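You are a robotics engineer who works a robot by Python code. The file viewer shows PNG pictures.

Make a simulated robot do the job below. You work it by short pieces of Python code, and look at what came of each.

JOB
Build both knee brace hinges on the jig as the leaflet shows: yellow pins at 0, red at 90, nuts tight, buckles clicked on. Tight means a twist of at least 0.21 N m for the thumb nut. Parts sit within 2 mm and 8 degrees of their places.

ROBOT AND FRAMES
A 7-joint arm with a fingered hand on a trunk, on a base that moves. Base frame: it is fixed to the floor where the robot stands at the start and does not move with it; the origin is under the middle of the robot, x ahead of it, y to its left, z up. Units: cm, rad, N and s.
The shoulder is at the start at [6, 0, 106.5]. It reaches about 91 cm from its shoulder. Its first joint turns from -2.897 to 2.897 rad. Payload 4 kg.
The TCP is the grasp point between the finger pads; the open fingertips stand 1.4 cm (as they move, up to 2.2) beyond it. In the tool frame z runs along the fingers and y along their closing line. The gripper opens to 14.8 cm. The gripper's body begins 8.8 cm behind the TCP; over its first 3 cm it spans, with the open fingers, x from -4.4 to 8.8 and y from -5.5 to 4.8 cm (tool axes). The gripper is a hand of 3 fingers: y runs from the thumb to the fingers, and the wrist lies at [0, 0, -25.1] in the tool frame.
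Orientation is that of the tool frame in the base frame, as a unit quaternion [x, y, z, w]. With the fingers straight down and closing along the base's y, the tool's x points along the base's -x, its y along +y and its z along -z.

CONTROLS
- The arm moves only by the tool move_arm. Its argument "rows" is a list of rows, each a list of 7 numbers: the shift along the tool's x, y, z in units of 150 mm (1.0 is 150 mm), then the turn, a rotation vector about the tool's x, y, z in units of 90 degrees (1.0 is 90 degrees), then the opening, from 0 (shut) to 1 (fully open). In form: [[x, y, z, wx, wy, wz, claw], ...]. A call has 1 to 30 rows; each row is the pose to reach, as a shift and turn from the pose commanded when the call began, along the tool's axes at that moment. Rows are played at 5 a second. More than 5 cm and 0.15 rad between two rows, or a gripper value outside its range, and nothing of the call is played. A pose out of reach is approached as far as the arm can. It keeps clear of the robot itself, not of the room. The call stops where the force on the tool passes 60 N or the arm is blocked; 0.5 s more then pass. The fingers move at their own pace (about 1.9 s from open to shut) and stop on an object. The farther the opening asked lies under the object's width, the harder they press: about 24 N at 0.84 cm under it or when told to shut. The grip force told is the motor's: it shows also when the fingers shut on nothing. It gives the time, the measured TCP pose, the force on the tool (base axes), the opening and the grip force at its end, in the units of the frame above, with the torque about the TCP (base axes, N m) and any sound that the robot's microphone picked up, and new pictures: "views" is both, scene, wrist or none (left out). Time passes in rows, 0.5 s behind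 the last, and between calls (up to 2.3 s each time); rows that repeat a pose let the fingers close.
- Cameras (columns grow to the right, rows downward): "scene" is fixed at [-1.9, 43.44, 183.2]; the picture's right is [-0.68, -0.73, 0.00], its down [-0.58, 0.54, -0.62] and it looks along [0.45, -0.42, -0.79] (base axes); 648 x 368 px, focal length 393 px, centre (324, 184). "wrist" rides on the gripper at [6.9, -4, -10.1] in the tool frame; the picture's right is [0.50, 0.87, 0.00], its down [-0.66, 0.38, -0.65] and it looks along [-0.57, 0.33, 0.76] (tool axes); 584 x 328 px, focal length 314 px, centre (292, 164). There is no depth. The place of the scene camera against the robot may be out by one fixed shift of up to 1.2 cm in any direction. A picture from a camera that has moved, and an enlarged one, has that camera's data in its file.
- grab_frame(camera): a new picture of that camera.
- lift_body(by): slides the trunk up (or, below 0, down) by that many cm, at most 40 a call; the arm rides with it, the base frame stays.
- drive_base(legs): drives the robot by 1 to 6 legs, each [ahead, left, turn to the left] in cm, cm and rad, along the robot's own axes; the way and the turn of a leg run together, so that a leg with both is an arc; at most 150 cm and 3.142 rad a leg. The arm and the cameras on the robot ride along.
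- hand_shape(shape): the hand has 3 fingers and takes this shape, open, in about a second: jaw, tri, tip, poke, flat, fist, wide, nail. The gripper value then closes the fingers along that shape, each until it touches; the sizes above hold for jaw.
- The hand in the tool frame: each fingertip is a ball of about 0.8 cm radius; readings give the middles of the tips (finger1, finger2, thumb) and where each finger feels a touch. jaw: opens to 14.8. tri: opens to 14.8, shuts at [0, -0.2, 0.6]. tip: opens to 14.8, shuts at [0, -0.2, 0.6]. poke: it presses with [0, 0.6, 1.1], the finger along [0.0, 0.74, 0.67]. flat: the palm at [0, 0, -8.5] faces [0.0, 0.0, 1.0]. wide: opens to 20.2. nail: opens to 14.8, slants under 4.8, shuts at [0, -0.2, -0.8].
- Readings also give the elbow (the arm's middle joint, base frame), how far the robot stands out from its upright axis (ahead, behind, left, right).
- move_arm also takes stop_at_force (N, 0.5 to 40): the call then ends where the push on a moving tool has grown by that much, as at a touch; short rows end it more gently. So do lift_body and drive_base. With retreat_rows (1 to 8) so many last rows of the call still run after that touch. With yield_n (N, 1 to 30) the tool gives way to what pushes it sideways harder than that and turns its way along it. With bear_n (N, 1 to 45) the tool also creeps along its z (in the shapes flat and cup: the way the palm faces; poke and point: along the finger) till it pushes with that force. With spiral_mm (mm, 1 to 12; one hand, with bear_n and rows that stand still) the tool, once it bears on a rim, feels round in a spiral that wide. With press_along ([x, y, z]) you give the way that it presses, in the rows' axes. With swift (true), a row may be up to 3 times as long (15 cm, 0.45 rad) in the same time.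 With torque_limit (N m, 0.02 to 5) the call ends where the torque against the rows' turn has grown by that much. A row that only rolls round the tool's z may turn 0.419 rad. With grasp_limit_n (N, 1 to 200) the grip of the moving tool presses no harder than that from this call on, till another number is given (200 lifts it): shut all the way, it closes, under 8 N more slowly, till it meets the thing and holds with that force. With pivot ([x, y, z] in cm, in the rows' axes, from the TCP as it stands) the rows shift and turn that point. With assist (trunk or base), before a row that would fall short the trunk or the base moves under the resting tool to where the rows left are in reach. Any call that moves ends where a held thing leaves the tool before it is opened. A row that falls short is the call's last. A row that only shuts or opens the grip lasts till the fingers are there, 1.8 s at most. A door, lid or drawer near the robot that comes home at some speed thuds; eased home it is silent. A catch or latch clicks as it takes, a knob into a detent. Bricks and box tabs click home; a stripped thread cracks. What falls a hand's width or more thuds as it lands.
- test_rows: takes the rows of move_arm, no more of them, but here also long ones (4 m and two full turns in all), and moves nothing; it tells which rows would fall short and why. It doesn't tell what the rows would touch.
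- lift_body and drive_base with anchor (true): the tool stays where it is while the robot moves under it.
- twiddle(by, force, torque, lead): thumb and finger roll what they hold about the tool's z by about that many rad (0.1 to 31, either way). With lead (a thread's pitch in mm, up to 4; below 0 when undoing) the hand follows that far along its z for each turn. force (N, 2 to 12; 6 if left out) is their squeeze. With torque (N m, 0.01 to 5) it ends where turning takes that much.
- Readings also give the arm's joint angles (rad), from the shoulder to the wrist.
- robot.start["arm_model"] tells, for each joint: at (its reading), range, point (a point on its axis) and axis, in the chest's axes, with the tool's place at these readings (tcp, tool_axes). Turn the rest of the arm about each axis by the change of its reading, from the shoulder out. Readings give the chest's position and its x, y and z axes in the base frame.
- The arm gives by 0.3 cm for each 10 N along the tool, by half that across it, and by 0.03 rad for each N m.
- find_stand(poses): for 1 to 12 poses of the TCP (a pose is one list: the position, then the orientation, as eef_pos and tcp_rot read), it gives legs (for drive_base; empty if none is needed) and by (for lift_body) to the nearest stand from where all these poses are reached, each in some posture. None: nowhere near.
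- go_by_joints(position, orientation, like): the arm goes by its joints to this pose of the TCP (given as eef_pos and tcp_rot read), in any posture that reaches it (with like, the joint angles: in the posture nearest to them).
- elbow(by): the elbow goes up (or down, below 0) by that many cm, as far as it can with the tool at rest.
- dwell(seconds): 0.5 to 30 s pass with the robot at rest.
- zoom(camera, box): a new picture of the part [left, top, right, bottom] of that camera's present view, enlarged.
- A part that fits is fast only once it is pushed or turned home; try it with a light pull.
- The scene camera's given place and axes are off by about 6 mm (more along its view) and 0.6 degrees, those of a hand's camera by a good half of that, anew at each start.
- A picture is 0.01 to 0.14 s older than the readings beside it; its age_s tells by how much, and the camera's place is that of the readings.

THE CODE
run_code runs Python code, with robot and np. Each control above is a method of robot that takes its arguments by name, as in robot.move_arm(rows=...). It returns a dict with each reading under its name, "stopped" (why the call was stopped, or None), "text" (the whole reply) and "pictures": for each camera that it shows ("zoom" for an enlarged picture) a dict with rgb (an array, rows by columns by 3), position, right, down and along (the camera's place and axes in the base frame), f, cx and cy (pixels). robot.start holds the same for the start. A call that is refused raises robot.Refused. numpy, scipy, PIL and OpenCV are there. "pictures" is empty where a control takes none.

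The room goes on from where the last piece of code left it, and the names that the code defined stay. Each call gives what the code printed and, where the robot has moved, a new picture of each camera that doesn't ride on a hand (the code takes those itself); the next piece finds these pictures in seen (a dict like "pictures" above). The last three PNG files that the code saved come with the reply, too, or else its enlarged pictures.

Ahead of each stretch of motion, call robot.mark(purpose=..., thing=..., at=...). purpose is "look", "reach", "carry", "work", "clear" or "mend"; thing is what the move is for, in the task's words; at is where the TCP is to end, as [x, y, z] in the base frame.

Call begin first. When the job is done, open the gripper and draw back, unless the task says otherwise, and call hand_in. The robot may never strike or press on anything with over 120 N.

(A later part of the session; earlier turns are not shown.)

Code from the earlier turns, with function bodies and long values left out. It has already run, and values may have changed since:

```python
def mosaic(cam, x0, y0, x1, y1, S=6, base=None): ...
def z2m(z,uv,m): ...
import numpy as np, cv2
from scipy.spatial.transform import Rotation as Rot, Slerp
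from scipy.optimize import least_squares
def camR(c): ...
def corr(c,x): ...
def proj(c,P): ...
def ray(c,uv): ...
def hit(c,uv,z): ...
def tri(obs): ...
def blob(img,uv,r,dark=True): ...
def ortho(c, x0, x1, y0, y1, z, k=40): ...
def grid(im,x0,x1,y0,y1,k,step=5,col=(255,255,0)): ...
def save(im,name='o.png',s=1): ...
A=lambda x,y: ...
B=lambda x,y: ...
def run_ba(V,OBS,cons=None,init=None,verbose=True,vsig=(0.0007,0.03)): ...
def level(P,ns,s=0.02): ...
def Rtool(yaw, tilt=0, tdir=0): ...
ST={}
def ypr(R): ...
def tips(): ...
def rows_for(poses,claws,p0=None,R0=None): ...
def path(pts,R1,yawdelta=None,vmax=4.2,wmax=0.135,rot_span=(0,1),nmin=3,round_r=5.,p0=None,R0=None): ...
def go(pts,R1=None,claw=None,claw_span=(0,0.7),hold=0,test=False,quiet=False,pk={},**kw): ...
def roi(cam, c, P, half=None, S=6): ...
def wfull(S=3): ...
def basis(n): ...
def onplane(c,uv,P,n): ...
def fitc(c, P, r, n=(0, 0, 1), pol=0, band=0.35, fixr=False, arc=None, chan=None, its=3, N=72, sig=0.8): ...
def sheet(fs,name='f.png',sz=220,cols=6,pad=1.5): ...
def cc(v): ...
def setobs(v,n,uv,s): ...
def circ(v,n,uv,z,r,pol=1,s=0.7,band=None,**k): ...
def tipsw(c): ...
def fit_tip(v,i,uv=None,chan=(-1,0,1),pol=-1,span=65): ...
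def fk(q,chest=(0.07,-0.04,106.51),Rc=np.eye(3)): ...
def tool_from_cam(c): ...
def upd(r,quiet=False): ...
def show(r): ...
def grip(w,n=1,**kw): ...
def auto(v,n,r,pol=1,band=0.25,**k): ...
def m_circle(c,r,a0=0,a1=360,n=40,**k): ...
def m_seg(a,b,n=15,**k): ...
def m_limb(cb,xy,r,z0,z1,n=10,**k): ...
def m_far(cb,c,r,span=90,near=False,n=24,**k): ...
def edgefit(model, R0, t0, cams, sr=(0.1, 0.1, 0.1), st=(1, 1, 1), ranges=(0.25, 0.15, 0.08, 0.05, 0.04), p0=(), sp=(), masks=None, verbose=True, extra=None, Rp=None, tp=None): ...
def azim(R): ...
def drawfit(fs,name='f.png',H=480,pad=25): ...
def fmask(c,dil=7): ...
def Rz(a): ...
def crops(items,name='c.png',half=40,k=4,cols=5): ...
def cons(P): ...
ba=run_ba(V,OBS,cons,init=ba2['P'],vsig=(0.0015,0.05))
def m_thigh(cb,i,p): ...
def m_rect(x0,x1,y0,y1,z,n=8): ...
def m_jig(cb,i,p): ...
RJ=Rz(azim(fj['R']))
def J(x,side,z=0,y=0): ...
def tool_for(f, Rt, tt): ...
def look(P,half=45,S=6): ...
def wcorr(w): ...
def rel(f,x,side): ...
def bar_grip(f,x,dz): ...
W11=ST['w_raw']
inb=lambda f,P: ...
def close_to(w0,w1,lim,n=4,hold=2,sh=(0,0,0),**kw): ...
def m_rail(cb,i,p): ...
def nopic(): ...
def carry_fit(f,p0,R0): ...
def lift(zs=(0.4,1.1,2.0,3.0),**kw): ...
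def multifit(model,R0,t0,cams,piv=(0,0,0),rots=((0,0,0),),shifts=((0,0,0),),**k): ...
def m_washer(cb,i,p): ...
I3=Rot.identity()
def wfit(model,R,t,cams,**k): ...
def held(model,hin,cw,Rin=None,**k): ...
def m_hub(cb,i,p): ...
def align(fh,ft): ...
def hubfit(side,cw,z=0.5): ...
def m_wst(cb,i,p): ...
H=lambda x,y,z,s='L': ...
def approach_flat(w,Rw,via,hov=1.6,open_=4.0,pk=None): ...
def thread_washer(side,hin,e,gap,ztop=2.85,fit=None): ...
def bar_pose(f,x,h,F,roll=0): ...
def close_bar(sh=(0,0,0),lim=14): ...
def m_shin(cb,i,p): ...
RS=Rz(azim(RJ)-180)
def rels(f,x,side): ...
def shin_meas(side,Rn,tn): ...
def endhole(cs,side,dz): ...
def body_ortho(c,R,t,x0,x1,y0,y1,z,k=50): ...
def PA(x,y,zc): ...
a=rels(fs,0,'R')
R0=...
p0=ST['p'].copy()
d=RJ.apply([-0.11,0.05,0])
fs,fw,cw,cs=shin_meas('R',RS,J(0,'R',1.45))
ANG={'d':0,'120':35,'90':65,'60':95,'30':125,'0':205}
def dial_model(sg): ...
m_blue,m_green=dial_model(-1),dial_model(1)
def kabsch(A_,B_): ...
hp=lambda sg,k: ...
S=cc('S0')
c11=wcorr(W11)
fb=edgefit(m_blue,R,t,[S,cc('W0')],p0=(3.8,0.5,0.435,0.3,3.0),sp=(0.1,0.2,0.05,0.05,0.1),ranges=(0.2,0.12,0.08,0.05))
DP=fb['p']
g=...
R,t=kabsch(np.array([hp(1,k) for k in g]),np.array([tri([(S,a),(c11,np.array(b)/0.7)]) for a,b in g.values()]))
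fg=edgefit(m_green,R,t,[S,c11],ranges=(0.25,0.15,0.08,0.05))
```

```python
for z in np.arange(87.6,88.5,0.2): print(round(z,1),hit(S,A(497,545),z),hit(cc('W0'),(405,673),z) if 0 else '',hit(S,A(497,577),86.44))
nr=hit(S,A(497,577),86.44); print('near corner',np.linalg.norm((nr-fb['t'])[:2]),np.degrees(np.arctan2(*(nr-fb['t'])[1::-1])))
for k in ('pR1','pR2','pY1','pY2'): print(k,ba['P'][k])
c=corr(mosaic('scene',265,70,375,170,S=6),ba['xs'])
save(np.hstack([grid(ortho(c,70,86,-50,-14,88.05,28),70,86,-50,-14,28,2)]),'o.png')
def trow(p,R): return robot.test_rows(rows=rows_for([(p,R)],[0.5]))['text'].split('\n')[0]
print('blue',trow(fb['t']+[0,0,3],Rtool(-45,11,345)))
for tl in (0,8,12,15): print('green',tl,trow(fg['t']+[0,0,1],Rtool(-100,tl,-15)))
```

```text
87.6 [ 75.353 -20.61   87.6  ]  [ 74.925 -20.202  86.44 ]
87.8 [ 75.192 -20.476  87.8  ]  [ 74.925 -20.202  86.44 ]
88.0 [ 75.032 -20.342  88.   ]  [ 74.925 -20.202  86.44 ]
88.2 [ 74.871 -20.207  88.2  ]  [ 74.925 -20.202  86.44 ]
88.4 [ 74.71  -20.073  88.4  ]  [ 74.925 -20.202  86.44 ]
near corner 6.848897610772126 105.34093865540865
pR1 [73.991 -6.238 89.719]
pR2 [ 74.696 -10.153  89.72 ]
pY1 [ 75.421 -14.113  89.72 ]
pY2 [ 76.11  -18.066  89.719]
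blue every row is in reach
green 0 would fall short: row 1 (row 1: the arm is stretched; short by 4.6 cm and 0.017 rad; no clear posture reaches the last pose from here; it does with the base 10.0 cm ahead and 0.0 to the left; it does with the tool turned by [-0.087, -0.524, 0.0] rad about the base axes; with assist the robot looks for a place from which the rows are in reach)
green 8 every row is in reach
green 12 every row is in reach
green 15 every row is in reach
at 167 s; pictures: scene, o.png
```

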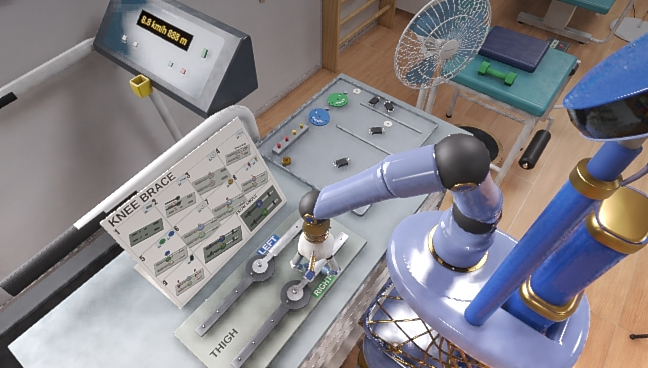

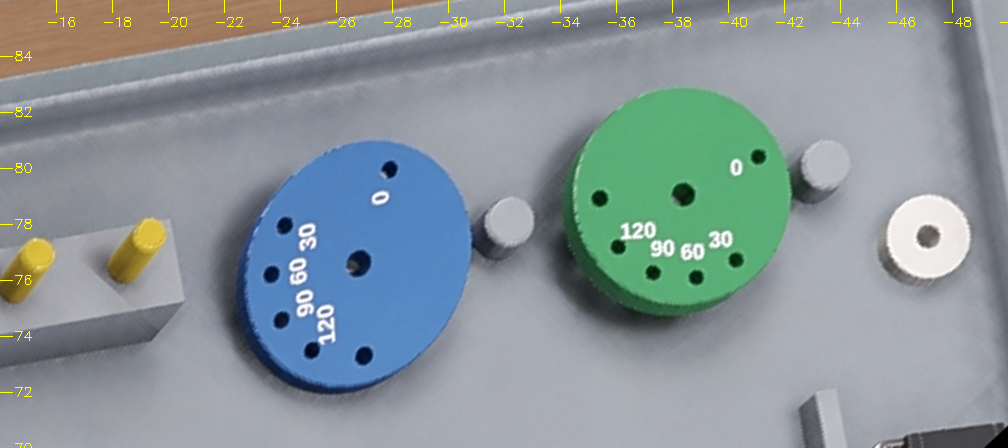

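```python
robot.mark(purpose='clear',thing='second shin bar',at=list(ST['p']+[0,0,7]))
r=upd(robot.move_arm(rows=[[0,0,0,0,0,0,4.8/14.8]]),quiet=True); ST['claw']=4.8/14.8
Rg=Rtool(-46,9.3,344.8); nb=fb['R'].apply([0,0,1])
pg=fb['t']+nb*(-0.05)-Rg.apply([0,0,0.6]); print(pg)
robot.mark(purpose='reach',thing='blue dial',at=list(pg))
p=ST['p']; zt=Rg.apply([0,0,1])
pts=[p+[0,0,7],[48,-8,97],pg-zt*8,pg-zt*3.4]
r=go(pts,Rg,claw=8.9/14.8,claw_span=(0.15,0.6),pk=dict(round_r=6,rot_span=(0.1,0.85)),hold=1); tips()
cw,cs=look(fb['t'],half=30)
f=wfit(m_blue,fb['R'],fb['t'],[cw],p0=DP,sp=(0.05,0.1,0.05,0.05,0.003),sr=(0.01,0.01,0.02),st=(0.4,0.4,0.2),ranges=(0.4,0.25,0.12,0.06,0.04)) if 0 else multifit(m_blue,fb['R'],fb['t'],[cw],p0=DP,sp=(0.05,0.1,0.05,0.05,0.003),sr=(0.01,0.01,0.02),st=(0.4,0.4,0.2),ranges=(0.4,0.25,0.12,0.06,0.04))
print('shift',f['t']-fb['t'],'tool',ST['R'].inv().apply(f['t']-ST['p'])); drawfit(f,H=400,pad=150); save(cs['rgb'],'s.png',1.5)
```

```text
[ 76.653 -26.784  88.292]
t 173.4 p [ 76.19 -26.73  91.56] yaw -45.49 tilt [ 9.13 -2.38] F [-0.1, 0.0, 0.0] T [0.0, 0.01, 0.04] w 8.9 gf 0.0 stop None 
tips [[4.45, 2.61, 0.64], [-4.5, 2.56, 0.63], [0.08, -5.17, 0.64]] q [0.005, 1.004, -0.62, 0.972, 0.552, 1.14, -1.133] chest [5.69, -20.08, 106.25]
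  inl [161] of 212 t [ 76.82  -26.919  87.824] az -169.64 n [-10.78   2.73] par [3.84  0.374 0.43  0.282 3.003]
shift [ 0.083 -0.112  0.075] tool [-0.042 -0.004  3.797]
at 173 s; pictures: scene, f.png, s.png
```

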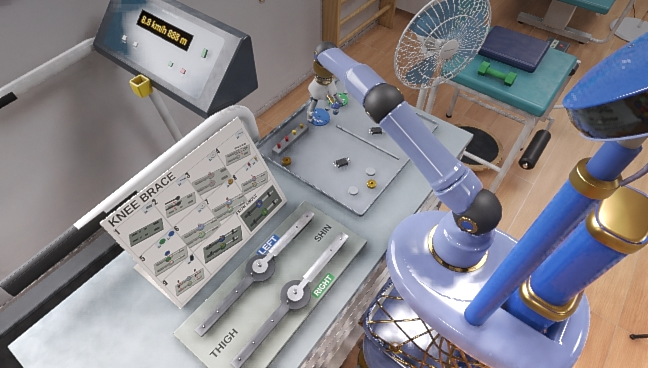

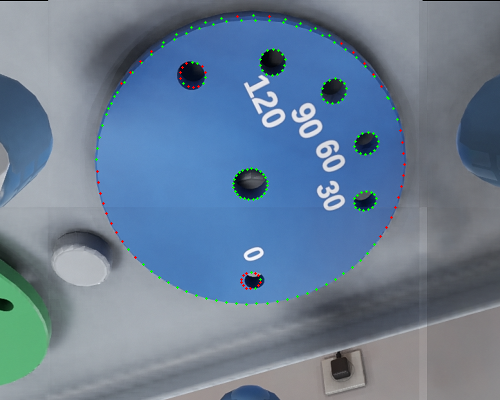

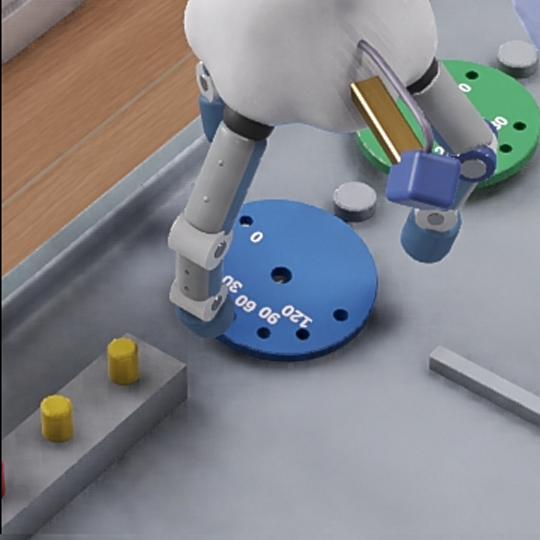

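```python
cwB=cw; fB_=f
r=go(ST['p']+ST['R'].apply([-0.03,0,3.35]),ST['R'],pk=dict(vmax=0.7),stop_at_force=3); tips()
cw=wcorr(wfull())
f=multifit(m_blue,f['R'],f['t'],[cw],p0=f['p'],sp=(0.05,0.1,0.05,0.05,0.003),sr=(0.01,0.01,0.02),st=(0.4,0.4,0.1),ranges=(0.25,0.12,0.06,0.04))
print('tips',inb(f,tipsw(cw)),inb(fb,tipsw(cw))); drawfit(f,H=300,pad=150)
```

```text
t 175.6 p [ 76.59 -26.96  88.45] yaw -45.55 tilt [ 9.18 -2.29] F [-0.4, -0.8, 1.5] T [0.03, 0.06, 0.01] w 8.9 gf 0.1 stop stopped in row 7: the force on the tool changed by as much as was asked; the commanded pose now lies on the row's line, as far along as the tool got {'touch': [[5.19, 2.65, 1.02], None, None], 'stopped in row 7': "the force on the tool changed by as much as was asked; the commanded pose now lies on the row's line, as far along as the tool got"}
tips [[4.45, 2.61, 0.64], [-4.5, 2.56, 0.63], [0.08, -5.17, 0.64]] q [0.005, 1.063, -0.632, 0.969, 0.595, 1.098, -1.152] chest [5.62, -20.12, 106.35]
  inl [170] of 212 t [ 76.782 -26.979  87.852] az -169.71 n [-10.84   2.65] par [3.838 0.006 0.432 0.283 3.003]
tips [[ 0.436 -5.155  0.048]
 [-4.554  2.272 -0.165]
 [ 4.411  2.834  0.068]] [[ 0.394 -4.97   0.149]
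 [-4.581  2.466 -0.07 ]
 [ 4.385  3.011  0.124]]
at 176 s; pictures: scene, f.png
```

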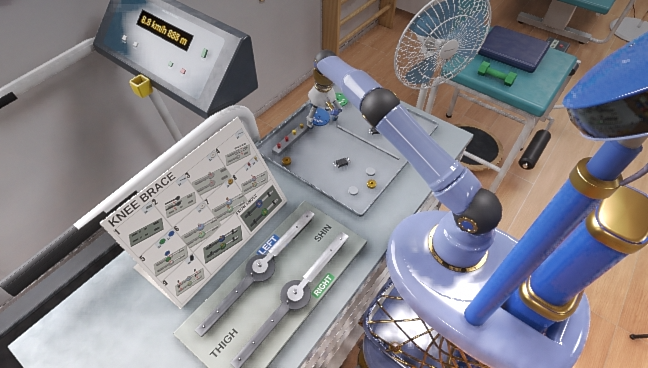

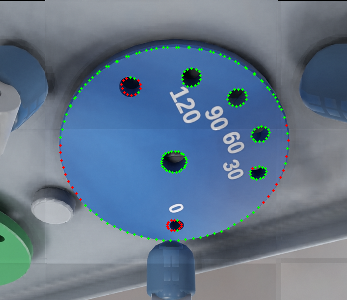

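```python
rows=[[0,0,0.1/15*min(1,k/3),0,0,0,w/14.8] for k,w in enumerate((8.5,8.1,7.7,7.3,7.1,7.1,0,0,0,0),1)]
r=upd(robot.move_arm(rows=rows,grasp_limit_n=9)); ST['claw']=0; tips()
cw=wcorr(wfull())
f=multifit(m_blue,f['R'],f['t'],[cw],p0=(3.84,0.55,0.43,0.283,3.0),sp=(0.01,0.01,0.01,0.01,0.003),sr=(0.04,0.04,0.03),st=(0.4,0.4,0.2),ranges=(0.3,0.2,0.12,0.06,0.04),shifts=[(0,0,0),(0,0,0.15)])
print('tips',inb(f,tipsw(cw))); drawfit(f,H=300,pad=100)
```

```text
t 177.8 p [ 76.6  -26.93  88.4 ] yaw -45.5 tilt [ 9.09 -2.36] F [0.1, 0.7, 1.1] T [0.0, 0.02, 0.0] w 7.1 gf 8.6 stop None {'mean force': [0.19, -0.07, 0.98], 'touch': [[3.31, 1.87, 0.47], [-3.25, 1.87, 0.59], [-0.1, -4.01, 0.81]]}
tips [[3.84, 2.07, 0.48], [-3.77, 2.19, 0.51], [-0.05, -4.5, 0.63]] q [0.003, 1.065, -0.634, 0.967, 0.595, 1.098, -1.15] chest [5.62, -20.11, 106.35]
  inl [144] of 212 t [ 76.54  -27.067  87.843] az -170.51 n [-10.69  -0.11] par [3.838 0.554 0.431 0.283 3.   ]
tips [[ 0.344 -4.416 -0.092]
 [-4.125  1.745 -0.044]
 [ 3.487  2.54   0.132]]
at 178 s; pictures: scene, f.png
```

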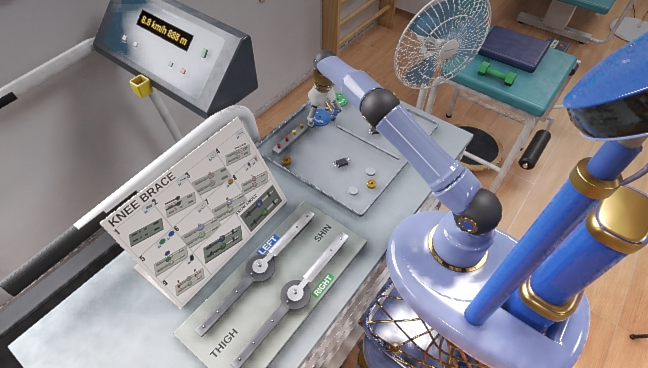

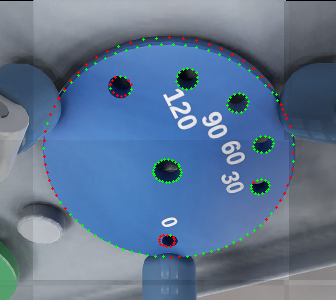

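```python
for k in ['c']+list(ANG):
    P=fB_['t']+(fB_['R'].apply(hp(-1,k)) if k!='c' else 0); g=fitc(cwB,P,0.43 if k=='c' else 0.29,n=fB_['R'].apply([0,0,1]),pol=1,band=0.12); q=inb(fB_,g['P'])
    print(k,q[:2],'r %.3f ang %.2f rad %.3f'%(g['r'],np.degrees(np.arctan2(q[1],q[0])),np.hypot(*q[:2])))
robot.mark(purpose='carry',thing='blue dial',at=list(J(0,'L',2.5)))
p0,R0=ST['p'].copy(),ST['R']; zt=R0.apply([0,0,1])
r=upd(robot.move_arm(rows=rows_for([(p0-zt*z,R0) for z in (0.3,0.9,1.8,3.0)],[0]*4))); tips()
cw=wcorr(wfull())
f=multifit(m_blue,*carry_fit(f,p0,R0),[cw],p0=(3.84,0.55,0.43,0.283,3.0),sp=(0.01,0.01,0.01,0.01,0.003),sr=(0.04,0.04,0.03),st=(0.4,0.4,0.2),ranges=(0.3,0.2,0.12,0.06,0.04),shifts=[(0,0,0),(0,0,-0.15)])
print('tips',inb(f,tipsw(cw))); drawfit(f,H=400,pad=60)
```

```text
c [ 0.005 -0.002] r 0.431 ang -17.09 rad 0.006
d [3.005 0.048] r 0.313 ang 0.91 rad 3.005
120 [ 2.461 -1.726] r 0.283 ang -35.04 rad 3.006
90 [ 1.268 -2.723] r 0.283 ang -65.02 rad 3.004
60 [-0.262 -2.991] r 0.283 ang -95.00 rad 3.002
30 [-1.72  -2.457] r 0.284 ang -124.98 rad 2.999
0 [-2.753  1.174] r 0.281 ang 156.91 rad 2.993
t 179.0 p [ 76.18 -26.82  91.28] yaw -45.48 tilt [ 9.17 -2.36] F [0.2, 0.0, -0.5] T [0.01, 0.03, -0.02] w 7.03 gf 9.2 stop None {'touch': [[3.13, 1.59, 0.47], [-3.32, 1.61, 0.54], [-0.18, -4.15, 1.31]]}
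tips [[3.74, 1.91, 0.56], [-3.77, 2.0, 0.59], [-0.05, -4.0, 0.49]] q [-0.003, 1.014, -0.641, 0.974, 0.574, 1.136, -1.143] chest [5.62, -20.11, 106.35]
  inl [138] of 212 t [ 75.869 -27.199  90.57 ] az -170.08 n [-13.46  -3.05] par [3.863 0.557 0.432 0.285 2.997]
tips [[ 0.092 -4.429 -0.243]
 [-4.258  1.693 -0.18 ]
 [ 2.753  2.015  0.59 ]]
at 179 s; pictures: scene, f.png
```

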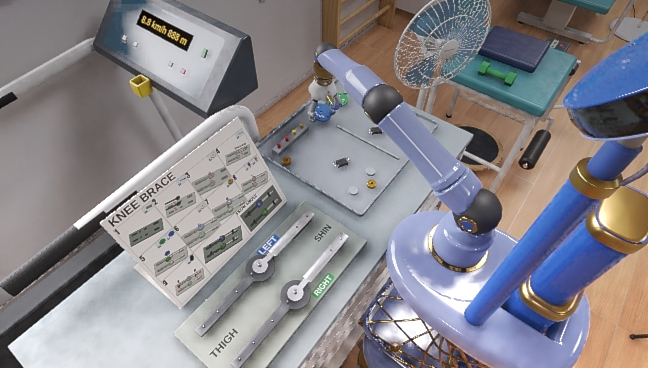

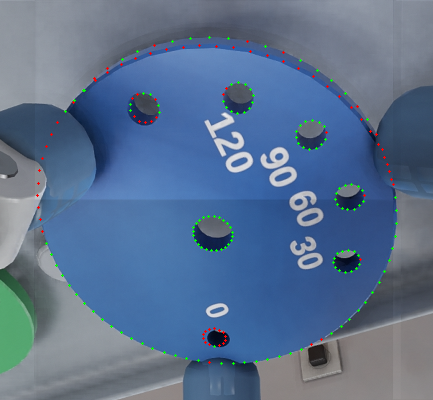

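```python
ANG.update({'d':-0.5,'0':203.1})
def m_puck(cb,i,p): return [m_circle([0,0,0],p[0],n=40),m_far(cb,[0,0,-p[1]],p[0],70,near=True,n=16)]+m_limb(cb,(0,0),p[0],-p[1]+0.1,-0.1,n=5)
P1=tri([(S,A(666,376)),(c11,np.array((848,356))/0.7)]); print(P1)
fp=edgefit(m_puck,I3,P1,[S,c11,cwB],p0=(0.8,0.8),sp=(0.2,0.3),sr=(0.002,0.002,1e-4),ranges=(0.25,0.15,0.08,0.05))
z=fp['t'][2]; P2=hit(S,A(830,232),z); print('pucks uv',Rz(-10).apply(fp['t']),Rz(-10).apply(P2),'green',Rz(-10).apply(fg['t']),'blue',Rz(-10).apply(fb['t']))
fg2=edgefit(m_green,Rz(azim(fg['R'])),hit(S,proj(S,fg['t']),z+0.6),[S],p0=(3.84,0.6,0.43,0.283,3.0),sp=(0.05,0.1,0.01,0.01,0.003),sr=(0.02,0.02,0.02),st=(0.5,0.5,0.003),ranges=(0.15,0.08,0.05))
for h in (z-86.44,):
    d=(h-(fb['t'][2]-0.6*0.98-86.44))/np.tan(np.radians(11.1)); print('pivot',d,'puck est',fb['t'][:2]+np.array([np.cos(np.radians(344.8)),np.sin(np.radians(344.8))])*(d+0.12+fp['p'][0]))
print('row est',2*fp['t']-(fp['t']+P2)/2)
drawfit(fp,H=200); crops([(cwB,proj(cwB,fB_['t'])),(S,proj(S,fb['t']))],half=40,k=3)
```

```text
[ 78.285 -32.349  87.539]
  cam 0 inl 58 / 66 med 0.29
  cam 1 inl 47 / 66 med 0.42
  cam 2 inl 17 / 66 med 1.29
  t [ 78.448 -32.489  87.437] +- [0.026 0.015 0.029] az 0.00 n(deg) [-0.03  0.01] +- [0.11 0.11 0.01] par [0.864 0.619]
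pucks uv [ 71.614 -45.618  87.437] [ 71.558 -57.156  87.437] green [ 71.015 -51.268  88.088] blue [ 70.916 -39.725  87.749]
  cam 0 inl 209 / 212 med 0.29
  t [ 78.87  -38.195  88.037] +- [0.01  0.011 0.003] az 93.44 n(deg) [ 0.51 -0.06] +- [0.25 0.26 0.31] par [3.888 0.538 0.424 0.268 3.   ]
pivot 1.403625093727639 puck est [ 79.041 -27.433]
row est [ 77.474 -26.803  87.437]
at 179 s; pictures: f.png, c.png
```

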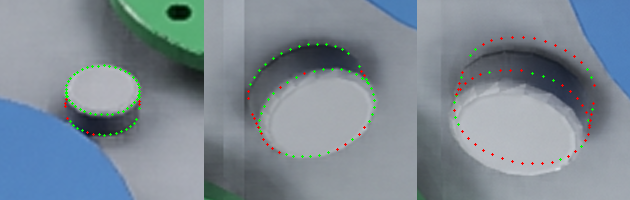

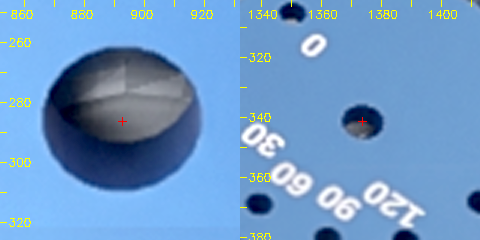

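```python
p0,R0=ST['p'].copy(),ST['R']; R1=Rtool(-46,5,350); dR=R1*R0.inv()
tgt=np.array([77.75,-27.15,87.95]); p1=tgt+dR.apply(p0-f['t']); print(p1,trow(p1,R1))
robot.mark(purpose='mend',thing='blue dial',at=list(p1))
rv=dR.as_rotvec(); ps=[(p0+(p1-p0)*[a,a,b],Rot.from_rotvec(rv*a)*R0) for a,b in ((0.3,0.25),(0.7,0.6),(0.95,0.88),(1,1),(1,1))]
r=upd(robot.move_arm(rows=rows_for(ps,[0]*5))); tips()
cw=wcorr(wfull())
f=multifit(m_blue,*carry_fit(f,p0,R0),[cw],p0=(3.84,0.55,0.43,0.283,3.0),sp=(0.01,0.01,0.01,0.01,0.003),sr=(0.1,0.1,0.05),st=(0.5,0.5,0.3),ranges=(0.4,0.3,0.2,0.12,0.06,0.04),shifts=[(0,0,0),(0,0,-0.2),(-0.3,-0.2,-0.1)])
print('tips',inb(f,tipsw(cw))); drawfit(f,H=400,pad=100)
```

```text
[ 78.114 -26.794  88.643] every row is in reach
t 180.1 p [ 78.03 -26.82  88.69] yaw -46.19 tilt [ 4.91 -0.94] F [-2.3, -0.2, 2.5] T [-0.04, 0.06, -0.02] w 7.03 gf 8.9 stop None {'touch': [[3.18, 1.57, 0.5], [-3.31, 1.61, 0.62], [-0.2, -4.25, 1.31]]}
tips [[3.74, 1.91, 0.56], [-3.77, 2.0, 0.59], [-0.05, -4.0, 0.49]] q [0.112, 1.21, -0.609, 0.604, 0.579, 1.339, -1.042] chest [5.6, -20.12, 106.36]
  inl [150] of 212 t [ 77.679 -27.206  87.969] az -170.90 n [-10.39  -4.67] par [3.837 0.549 0.432 0.284 3.   ]
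tips [[ 0.095 -4.462 -0.222]
 [-4.243  1.67  -0.235]
 [ 2.752  1.975  0.675]]
at 180 s; pictures: scene, f.png
```

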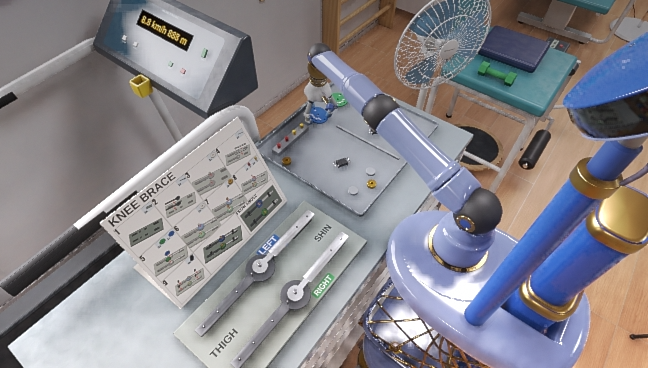

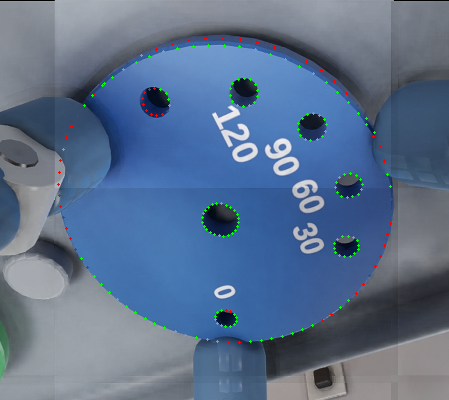

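```python
r=upd(robot.move_arm(rows=[[0,0,0,0,0,0,w/14.8] for w in (7.8,8.6,9.4,9.4,9.4)])); ST['claw']=9.4/14.8; tips()
cw,cs=look(fb['t'],half=30)
def dial_model(sg):
    def m(cb,i,p):
        rd,th=p if len(p) else (3.84,0.58)
        out=[m_circle([0,0,0],rd,n=70),m_far(cb,[0,0,-th],rd,50,near=True,n=16),m_circle([0,0,0],0.431,n=30)]
        for k,a in ANG.items(): out.append(m_circle([3*np.cos(np.radians(sg*a)),3*np.sin(np.radians(sg*a)),0],0.313 if k=='d' else 0.283,n=18))
        return out
    return m
ANG['d']=-0.9
m_blue,m_green=dial_model(-1),dial_model(1)
f=multifit(m_blue,Rz(azim(f['R'])),np.array([77.8,-27.1,87.85]),[cw],rots=[(0,0,0),(-2,5,0),(-4,10,0)],sr=(0.1,0.1,0.05),st=(0.5,0.5,0.3),ranges=(0.4,0.3,0.2,0.12,0.06,0.04),shifts=[(0,0,0),(-0.3,-0.1,0),(0.2,0.2,0)])
print('tips',inb(f,tipsw(cw))); drawfit(f,H=350,pad=100)
```

```text
t 187.0 p [ 78.05 -26.79  88.66] yaw -46.24 tilt [ 4.96 -0.95] F [-0.8, 0.4, 0.3] T [-0.02, 0.02, -0.04] w 9.47 gf 0.0 stop None {'mean force': [0.02, -0.09, 0.64], 'touch': [None, None, [0.05, -5.38, 1.24]]}
tips [[4.69, 2.78, 0.52], [-4.83, 2.76, 0.61], [-0.02, -5.57, 0.58]] q [0.112, 1.21, -0.609, 0.606, 0.579, 1.337, -1.042] chest [5.62, -20.12, 106.35]
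  inl [43] of 224 t [ 77.439 -27.182  87.888] az -173.55 n [-5.41 -4.06] par []
tips [[-0.087 -5.714 -0.286]
 [-5.836  1.86   0.174]
 [ 3.703  3.059  0.478]]
at 187 s; pictures: scene, f.png
```

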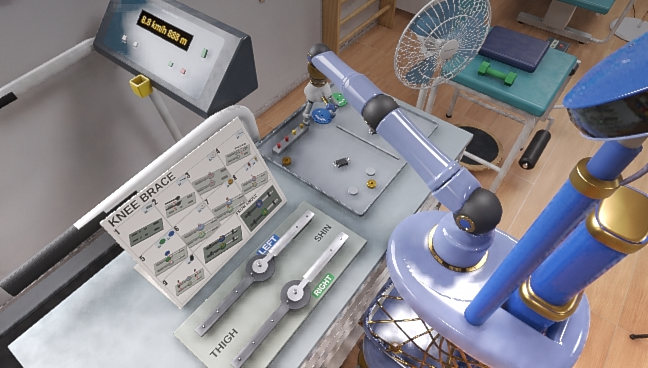

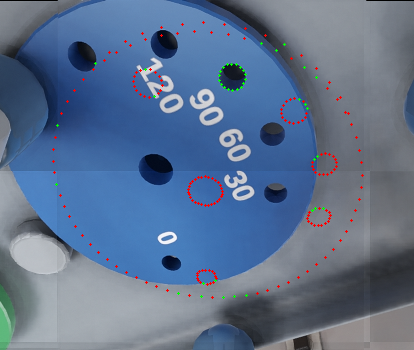

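```python
c_,uv,ok=f['vis'][0]; h_,w_=cw['rgb'].shape[:2]; lo=np.maximum(uv.min(0)-100,0); hi=np.minimum(uv.max(0)+100,[w_,h_]); k=min(350/(hi[1]-lo[1]),1.5*350/(hi[0]-lo[0]))
def pnp(c,P3,uv,R0,t0):
    so=least_squares(lambda x:(proj(c,(Rot.from_rotvec(x[:3])*R0).apply(P3)+t0+x[3:])-uv).ravel(),np.zeros(6)); return Rot.from_rotvec(so.x[:3])*R0,t0+so.x[3:]
uvs=lo+np.array([(82,56),(164,44),(233,77),(273,134),(276,193),(171,263),(156,169)])/k
R_,t_=pnp(cw,np.array([hp(-1,q) for q in ANG]+[[0,0,0]]),uvs,f['R'],f['t'])
f=multifit(m_blue,R_,t_,[cw],sr=(0.1,0.1,0.05),ranges=(0.15,0.1,0.06,0.04))
print('tips',inb(f,tipsw(cw)),'touch',inb(f,ST['p']+ST['R'].apply([0.05,-5.38,1.24])))
n=f['R'].apply([0,0,1]); print('low bottom z',f['t'][2]-3.84*np.hypot(*n[:2])-0.58*n[2])
save(np.hstack([cw['rgb'][0:720,200:1300],cv2.resize(cs['rgb'],(720,720),interpolation=cv2.INTER_CUBIC)]),'o.png',0.75)
```

```text
inl [180] of 224 t [ 76.538 -28.172  87.761] az -169.48 n [-7.71 -6.56] par []
tips [[-1.563 -6.481 -0.622]
 [-6.759  1.481 -0.129]
 [ 2.816  1.951  0.656]] touch [ 2.744  1.869 -0.026]
low bottom z 86.51130672634396
at 187 s; pictures: o.png
```

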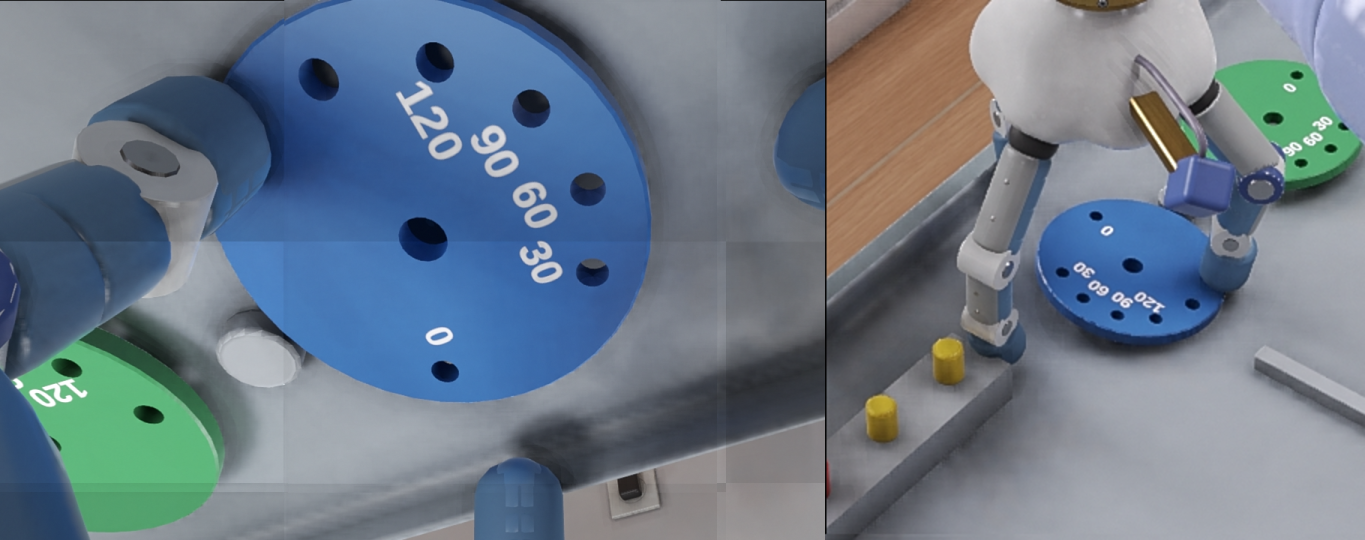

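```python
robot.mark(purpose='mend',thing='blue dial',at=[77.0,-27.8,90.3])
p=ST['p'].copy()
r=go([p+[0,0,0.9],p+[-1.0,-0.95,1.7]],ST['R'],pk=dict(vmax=0.7,round_r=0.5)); tips()
cw=wcorr(wfull()); f=multifit(m_blue,f['R'],f['t'],[cw],sr=(0.1,0.1,0.05),ranges=(0.4,0.25,0.15,0.1,0.06,0.04)); print('tips',inb(f,tipsw(cw)))
if 'touch' not in r and f['n']>120 and f['t'][2]<88.1:
    r=upd(robot.drive_base(legs=[[0,-13.5,0.004]],anchor=True)); print(r['robot x, y, heading']); tips()
    cw=wcorr(wfull()); f=multifit(m_blue,f['R'],f['t'],[cw],sr=(0.03,0.03,0.03),ranges=(0.5,0.3,0.15,0.1,0.06,0.04)); print('tips',inb(f,tipsw(cw)))
drawfit(f,H=300,pad=100)
```

```text
t 188.8 p [ 77.07 -27.79  90.32] yaw -46.16 tilt [ 4.96 -0.94] F [-0.7, 0.3, -0.3] T [0.02, 0.0, 0.03] w 9.42 gf 0.0 stop None 
tips [[4.69, 2.78, 0.52], [-4.83, 2.76, 0.61], [0.05, -5.46, 0.63]] q [0.103, 1.143, -0.611, 0.702, 0.569, 1.318, -1.084] chest [5.63, -20.12, 106.35]
  inl [194] of 224 t [ 76.558 -28.122  87.808] az -169.44 n [-7.72 -6.45] par []
tips [[-0.647 -5.786  1.227]
 [-5.847  2.174  1.704]
 [ 3.678  2.539  2.42 ]]
t 192.0 p [ 76.97 -27.41  90.31] yaw -45.85 tilt [ 4.87 -0.95] F [0.2, 0.0, -1.1] T [0.0, -0.02, 0.01] w 9.42 gf 0.0 stop None 
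[7.62, -33.53, 0.178]
tips [[4.69, 2.78, 0.52], [-4.83, 2.76, 0.61], [0.05, -5.46, 0.63]] q [-0.188, 1.031, -0.641, 0.962, 0.56, 1.208, -0.939] chest [8.02, -33.3, 106.33]
  inl [189] of 224 t [ 76.522 -28.16   87.798] az -169.49 n [-7.63 -6.46] par []
tips [[-0.622 -6.207  1.187]
 [-5.874  1.721  1.659]
 [ 3.649  2.146  2.381]]
at 192 s; pictures: scene, f.png
```

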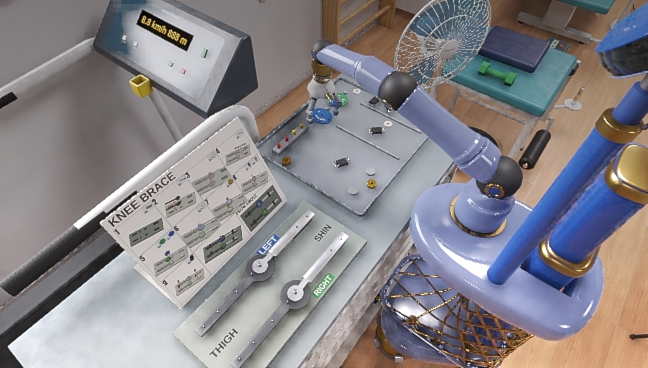

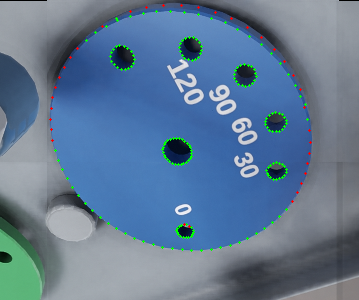

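```python
Rg=Rtool(-50); d0=np.array([76.53,-28.15,0]); dr=np.array([np.cos(np.radians(39.8)),np.sin(np.radians(39.8)),0])
robot.mark(purpose='mend',thing='blue dial',at=list(d0+1.53*dr+[0,0,88.1]))
r=go([d0+0.3*dr+[0,0,89.8],d0+0.3*dr+[0,0,88.1]],Rg,claw=8.85/14.8,claw_span=(0,0.4),pk=dict(vmax=0.7,round_r=0.5,rot_span=(0,0.5),wmax=0.05),stop_at_force=3); tips()
cw=wcorr(wfull()); f=multifit(m_blue,f['R'],f['t'],[cw],sr=(0.03,0.03,0.03),ranges=(0.3,0.15,0.1,0.06,0.04)); print('tips',inb(f,tipsw(cw)))
if not r['stopped']:
    T=tipsw(cw)[2]; gap=np.linalg.norm((T-f['t'])[:2])-4.52; print('gap',gap)
    p=ST['p'].copy(); p[2]=88.08; a=gap+1.55
    ps=[(p+dr*a*t,Rg) for t in (0.1,0.28,0.48,0.68,0.86,0.97,1.0,1.0)]+[(p+dr*(a-s),Rg) for s in (0.25,0.55,0.7,0.7,0.7)]
    r=upd(robot.move_arm(rows=rows_for(ps,[ST['claw']]*len(ps)))); tips()
    cw=wcorr(wfull())
    f=multifit(m_blue,Rz(azim(f['R'])),np.array([77.7,-27.15,87.85]),[cw],rots=[(0,0,0),(-5,8,0),(0,0,4),(0,0,-4)],sr=(0.1,0.1,0.05),st=(0.5,0.5,0.3),ranges=(0.4,0.3,0.2,0.12,0.06,0.04),shifts=[(0,0,0),(-0.3,-0.3,0)]); print('tips',inb(f,tipsw(cw)))
drawfit(f,H=300,pad=100)
```

```text
t 193.6 p [ 76.74 -27.73  88.22] yaw -50.03 tilt [0.36 0.07] F [-0.2, -0.1, -0.5] T [-0.02, 0.01, -0.01] w 8.77 gf 0.0 stop None 
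tips [[4.51, 2.58, 0.6], [-4.51, 2.58, 0.56], [-0.05, -5.27, 0.61]] q [-0.129, 1.121, -0.623, 0.831, 0.574, 1.316, -0.855] chest [8.03, -33.3, 106.33]
  inl [195] of 224 t [ 76.511 -27.995  87.813] az -169.53 n [-7.81 -6.48] par []
tips [[-0.273 -5.376 -0.704]
 [-4.671  2.499 -0.645]
 [ 4.264  2.371  0.644]]
gap 0.39577969005249614
t 196.4 p [ 77.78 -27.1   88.02] yaw -50.08 tilt [-0.19 -0.03] F [-0.1, 0.8, 2.1] T [-0.04, -0.1, 0.06] w 8.82 gf 0.2 stop None {'mean force': [0.23, 0.03, 1.42], 'touch': [None, [-4.57, 2.81, 1.5], None]}
tips [[4.51, 2.58, 0.6], [-4.51, 2.58, 0.56], [-0.05, -5.27, 0.61]] q [-0.096, 1.183, -0.611, 0.688, 0.571, 1.382, -0.806] chest [8.02, -33.3, 106.33]
  inl [201] of 224 t [ 77.708 -27.203  87.928] az -169.30 n [ 0.08 -0.13] par []
tips [[-0.141 -5.277 -0.526]
 [-4.544  2.595 -0.477]
 [ 4.485  2.535 -0.505]]
at 196 s; pictures: scene, f.png
```

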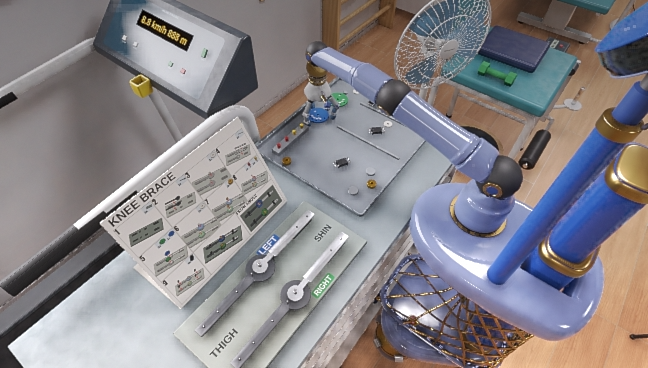

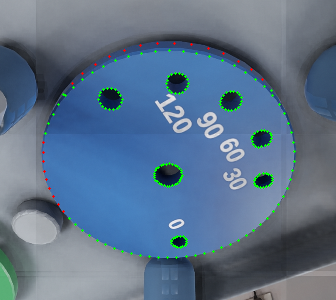

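```python
def close_dial(sh,lim=9):
    s=np.array(sh)/15
    r=upd(robot.move_arm(rows=[[*s,0,0,0,w/14.8] for w in (8.5,8.1,7.7,7.3,7.1,7.1,0,0,0,0)],grasp_limit_n=lim)); ST['claw']=0; tips(); return r
def dialfit(m,R,t,cams,**k):
    k.setdefault('sr',(0.04,0.04,0.03)); k.setdefault('st',(0.4,0.4,0.2)); k.setdefault('ranges',(0.3,0.2,0.12,0.06,0.04))
    return multifit(m,R,t,cams,**k)
r=close_dial((0,0,-0.1))
cw=wcorr(wfull()); f=dialfit(m_blue,f['R'],f['t'],[cw],shifts=[(0,0,0),(0,0,0.15)]); print('tips',inb(f,tipsw(cw)))
robot.mark(purpose='carry',thing='blue dial',at=list(J(0,'L',2.3)))
p0,R0=ST['p'].copy(),ST['R']; r=lift((0.3,0.9,1.8))
cw=wcorr(wfull()); f=dialfit(m_blue,*carry_fit(f,p0,R0),[cw],shifts=[(0,0,0),(0,0,-0.15)]); print('tips',inb(f,tipsw(cw)))
pt,Rt=tool_for(f,RJ,J(0,'L',1.98)); print(pt,ypr(Rt),trow(pt+[0,0,2.8],Rt),trow(pt,Rt))
drawfit(f,H=300,pad=100)
```

```text
t 199.0 p [ 77.72 -27.24  88.07] yaw -50.05 tilt [-0.32  0.04] F [-0.2, -0.2, 0.1] T [0.0, 0.03, -0.04] w 7.12 gf 9.2 stop None {'mean force': [-0.11, 0.08, 0.09], 'touch': [[3.3, 1.8, 0.53], [-3.38, 1.94, 0.69], [-0.02, -3.98, 0.61]]}
tips [[3.72, 2.29, 0.51], [-3.88, 2.19, 0.43], [-0.01, -4.53, 0.59]] q [-0.096, 1.183, -0.611, 0.688, 0.571, 1.386, -0.806] chest [8.03, -33.3, 106.33]
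  inl [196] of 224 t [ 77.562 -27.367  87.948] az -168.90 n [-0.13 -1.05] par []
tips [[-0.385 -4.448 -0.459]
 [-3.965  2.255 -0.312]
 [ 3.789  2.109 -0.389]]
t 200.1 p [ 77.74 -27.24  89.85] yaw -50.05 tilt [-0.29  0.03] F [0.6, 0.4, 0.0] T [0.01, 0.04, 0.03] w 7.12 gf 9.1 stop None {'touch': [[3.34, 1.76, 0.54], [-3.43, 1.82, 0.56], [0.06, -4.01, 0.58]]}
tips [[3.72, 2.29, 0.51], [-3.88, 2.19, 0.43], [-0.01, -4.53, 0.59]] q [-0.087, 1.166, -0.611, 0.66, 0.562, 1.426, -0.798] chest [8.03, -33.29, 106.33]
  inl [195] of 224 t [ 77.586 -27.364  89.726] az -168.89 n [-0.18 -1.08] par []
tips [[-0.386 -4.448 -0.461]
 [-3.965  2.256 -0.313]
 [ 3.79   2.109 -0.385]]
[42.731 24.662 91.034] (np.float64(-141.2), array([-1.04,  0.49])) every row is in reach every row is in reach
at 200 s; pictures: scene, f.png
```

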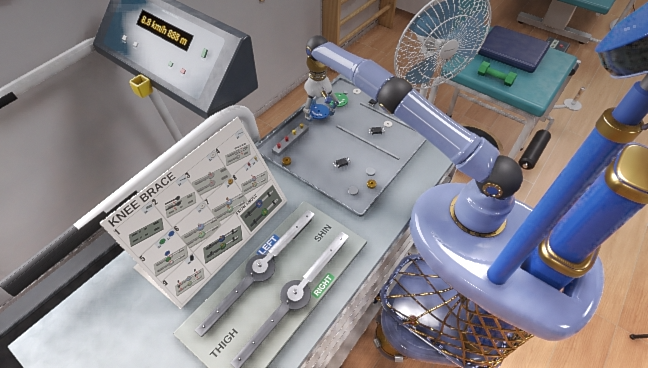

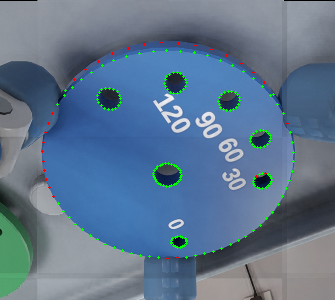

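```python
def dial_target(sg): return RJ*Rz(0.9*sg)
def reld(f,side,sg):
    a=RJ.inv().apply(f['t']-J(0,side,1.98)); b=RJ.inv().apply(f['t']+f['R'].apply(hp(sg,'d'))-J(3,side,1.98)); return a,b
def dial_meas(m,side,sg,Rn,tn):
    cw,cs=look(J(0,side,3),half=24)
    fw=dialfit(m,Rn,tn,[cw],sr=(0.03,0.03,0.03),st=(0.3,0.3,0.1))
    fs=multifit(m,fw['R'],fw['t']-[0,0,0.05],[cs],sr=(0.003,0.003,0.005),st=(0.4,0.4,0.003),ranges=(0.25,0.15,0.08,0.05))
    print('  wrist',*reld(fw,side,sg),'scene',*reld(fs,side,sg)); return fw,fs,cw,cs
pt,Rt=tool_for(f,dial_target(-1),J(0,'L',1.98)); p0,R0=ST['p'].copy(),ST['R']
pts=[p0+[-4,0,4.5],[47,-5,96.5],pt+[0,-1.5,5.3],pt+[0,0,2.7]]; pk=dict(round_r=6,rot_span=(0.08,0.85),vmax=3.8)
go(pts,Rt,test=True,pk=pk)
r=go(pts,Rt,pk=pk,hold=1); tips()
fw,fs,cw,cs=dial_meas(m_blue,'L',-1,*carry_fit(f,p0,R0)); drawfit([fw,fs],H=450,pad=90)
```

```text
21 rows every row is in reach
fingertips at the last pose, as now bent (base frame): [[46.9, 25.2, 93.1], [41.0, 20.6, 93.2], [39.9, 28.2, 93.2]]
t 204.8 p [42.65 24.76 93.68] yaw -142.1 tilt [-1.01  0.45] F [0.2, -0.2, -0.1] T [-0.01, 0.05, -0.01] w 7.12 gf 8.9 stop None {'touch': [[3.28, 1.7, 0.5], [-3.43, 1.78, 0.51], [0.07, -4.0, 0.65]]}
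tips [[3.9, 2.21, 0.5], [-3.75, 2.19, 0.54], [-0.01, -4.53, 0.59]] q [-1.162, 1.182, -0.904, 0.623, 0.833, 1.55, 1.77] chest [8.0, -33.25, 106.4]
  inl [185] of 224 t [42.549 24.958 93.58 ] az 98.93 n [0.15 0.19] par []
  inl [94] of 224 t [42.57  24.914 93.53 ] az 99.01 n [0.1  0.21] par []
  wrist [0.143 0.034 2.668] [0.143 0.027 2.66 ] scene [0.096 0.021 2.618] [0.096 0.018 2.609]
at 205 s; pictures: scene, f.png
```

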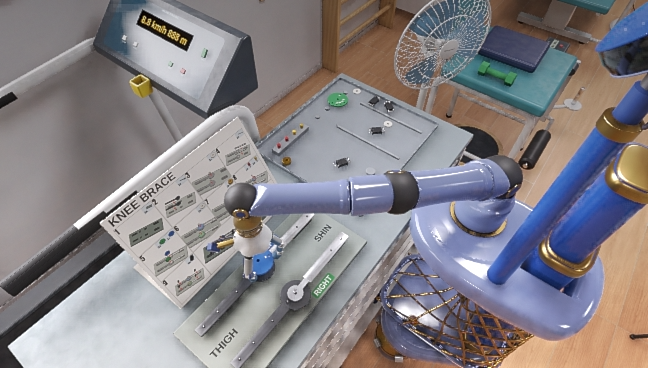

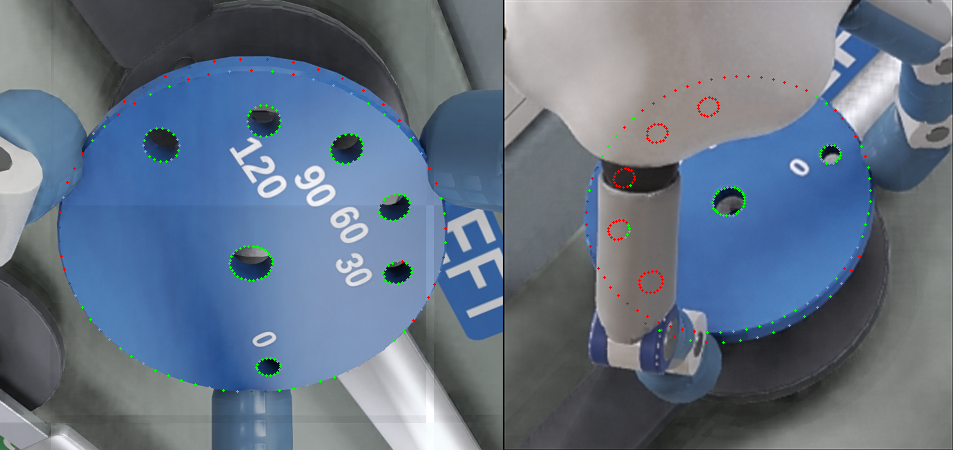

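```python
def dial_down(m,side,sg,fw,fs):
    a=(reld(fw,side,sg)[0]*0.3+reld(fs,side,sg)[0]*0.7); p0,R0=ST['p'].copy(),ST['R']
    dyaw=azim(dial_target(sg))-(azim(fw['R'])+azim(fs['R']))/2
    r=go(p0-RJ.apply([a[0],a[1],a[2]-2.2]),Rz(dyaw)*R0,pk=dict(vmax=0.35))
    fw,fs,cw,cs=dial_meas(m,side,sg,*carry_fit(fw,p0,R0)); a=(reld(fw,side,sg)[0]*0.3+reld(fs,side,sg)[0]*0.7)
    if np.hypot(*a[:2])<0.13:
        p0,R0=ST['p'].copy(),ST['R']; e=-RJ.apply([a[0],a[1],0])*0.6
        r=go([p0+e+[0,0,-0.1],p0+e+[0,0,-(a[2]-0.75)]],R0,pk=dict(vmax=0.35,round_r=0.05),stop_at_force=5); tips()
        fw,fs,cw,cs=dial_meas(m,side,sg,*carry_fit(fw,p0,R0))
    drawfit([fw,fs],H=400,pad=40); return fw,fs
fw,fs=dial_down(m_blue,'L',-1,fw,fs)
```

```text
t 205.9 p [42.8  24.62 93.2 ] yaw -142.05 tilt [-0.92  0.46] F [0.2, 0.8, -0.9] T [0.01, -0.02, -0.04] w 7.12 gf 9.1 stop None {'touch': [[3.25, 1.81, 0.5], [-3.38, 1.83, 0.53], [0.03, -4.01, 0.61]]}
  inl [187] of 224 t [42.703 24.814 93.101] az 98.97 n [0.08 0.15] par []
  inl [101] of 224 t [42.623 24.857 93.051] az 99.08 n [0.01 0.17] par []
  wrist [-0.026 -0.092  2.19 ] [-0.026 -0.097  2.183] scene [ 0.03  -0.021  2.14 ] [ 0.03  -0.021  2.131]
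t 207.7 p [42.66 24.53 91.89] yaw -142.06 tilt [-0.91  0.47] F [0.0, 1.1, 0.4] T [0.0, 0.0, 0.0] w 7.27 gf 9.0 stop None {'touch': [[3.38, 1.77, 0.46], [-3.38, 1.81, 0.55], [0.03, -3.93, 0.66]]}
tips [[3.9, 2.21, 0.5], [-3.75, 2.19, 0.54], [-0.01, -4.53, 0.59]] q [-1.185, 1.183, -0.897, 0.698, 0.831, 1.494, 1.74] chest [8.0, -33.24, 106.4]
  inl [177] of 224 t [42.568 24.755 91.793] az 99.12 n [0.07 0.25] par []
  inl [85] of 224 t [42.621 24.735 91.743] az 99.02 n [-0.03  0.24] par []
  wrist [-0.06   0.051  0.882] [-0.06   0.053  0.869] scene [-0.09   0.002  0.832] [-0.09  -0.     0.819]
at 208 s; pictures: scene, f.png
```

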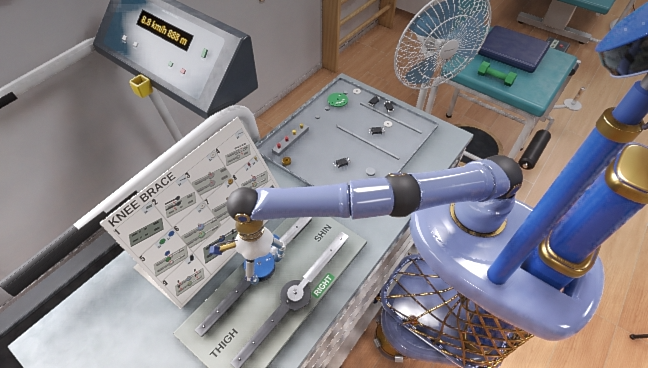

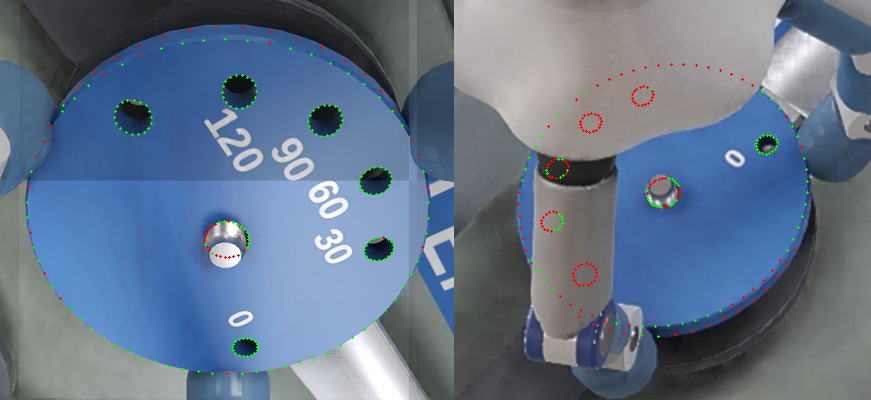

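```python
p0,R0=ST['p'].copy(),ST['R']
r=go([p0+RJ.apply([0.05,0,-1.05])],R0,pk=dict(vmax=0.3),stop_at_force=6); tips()
fw,fs,cw,cs=dial_meas(m_blue,'L',-1,*carry_fit(fw,p0,R0)); drawfit([fw,fs],H=400,pad=40)
```

```text
t 209.1 p [42.7  24.73 90.94] yaw -142.04 tilt [-0.94  0.56] F [-0.5, -2.0, 3.6] T [0.0, 0.02, 0.01] w 7.13 gf 8.8 stop None {'touch': [[3.34, 1.84, 0.54], [-3.41, 1.87, 0.49], [0.05, -3.98, 0.59]]}
tips [[3.9, 2.21, 0.5], [-3.75, 2.19, 0.54], [-0.01, -4.53, 0.59]] q [-1.187, 1.194, -0.89, 0.703, 0.833, 1.477, 1.738] chest [7.98, -33.29, 106.41]
  inl [183] of 224 t [42.609 24.932 90.921] az 99.09 n [-0.21  0.09] par []
  inl [94] of 224 t [42.589 24.814 90.871] az 99.33 n [-0.26  0.1 ] par []
  wrist [ 0.107 -0.02   0.009] [ 0.107 -0.019  0.003] scene [-0.006  0.02  -0.04 ] [-0.006  0.034 -0.048]
at 209 s; pictures: scene, f.png
```

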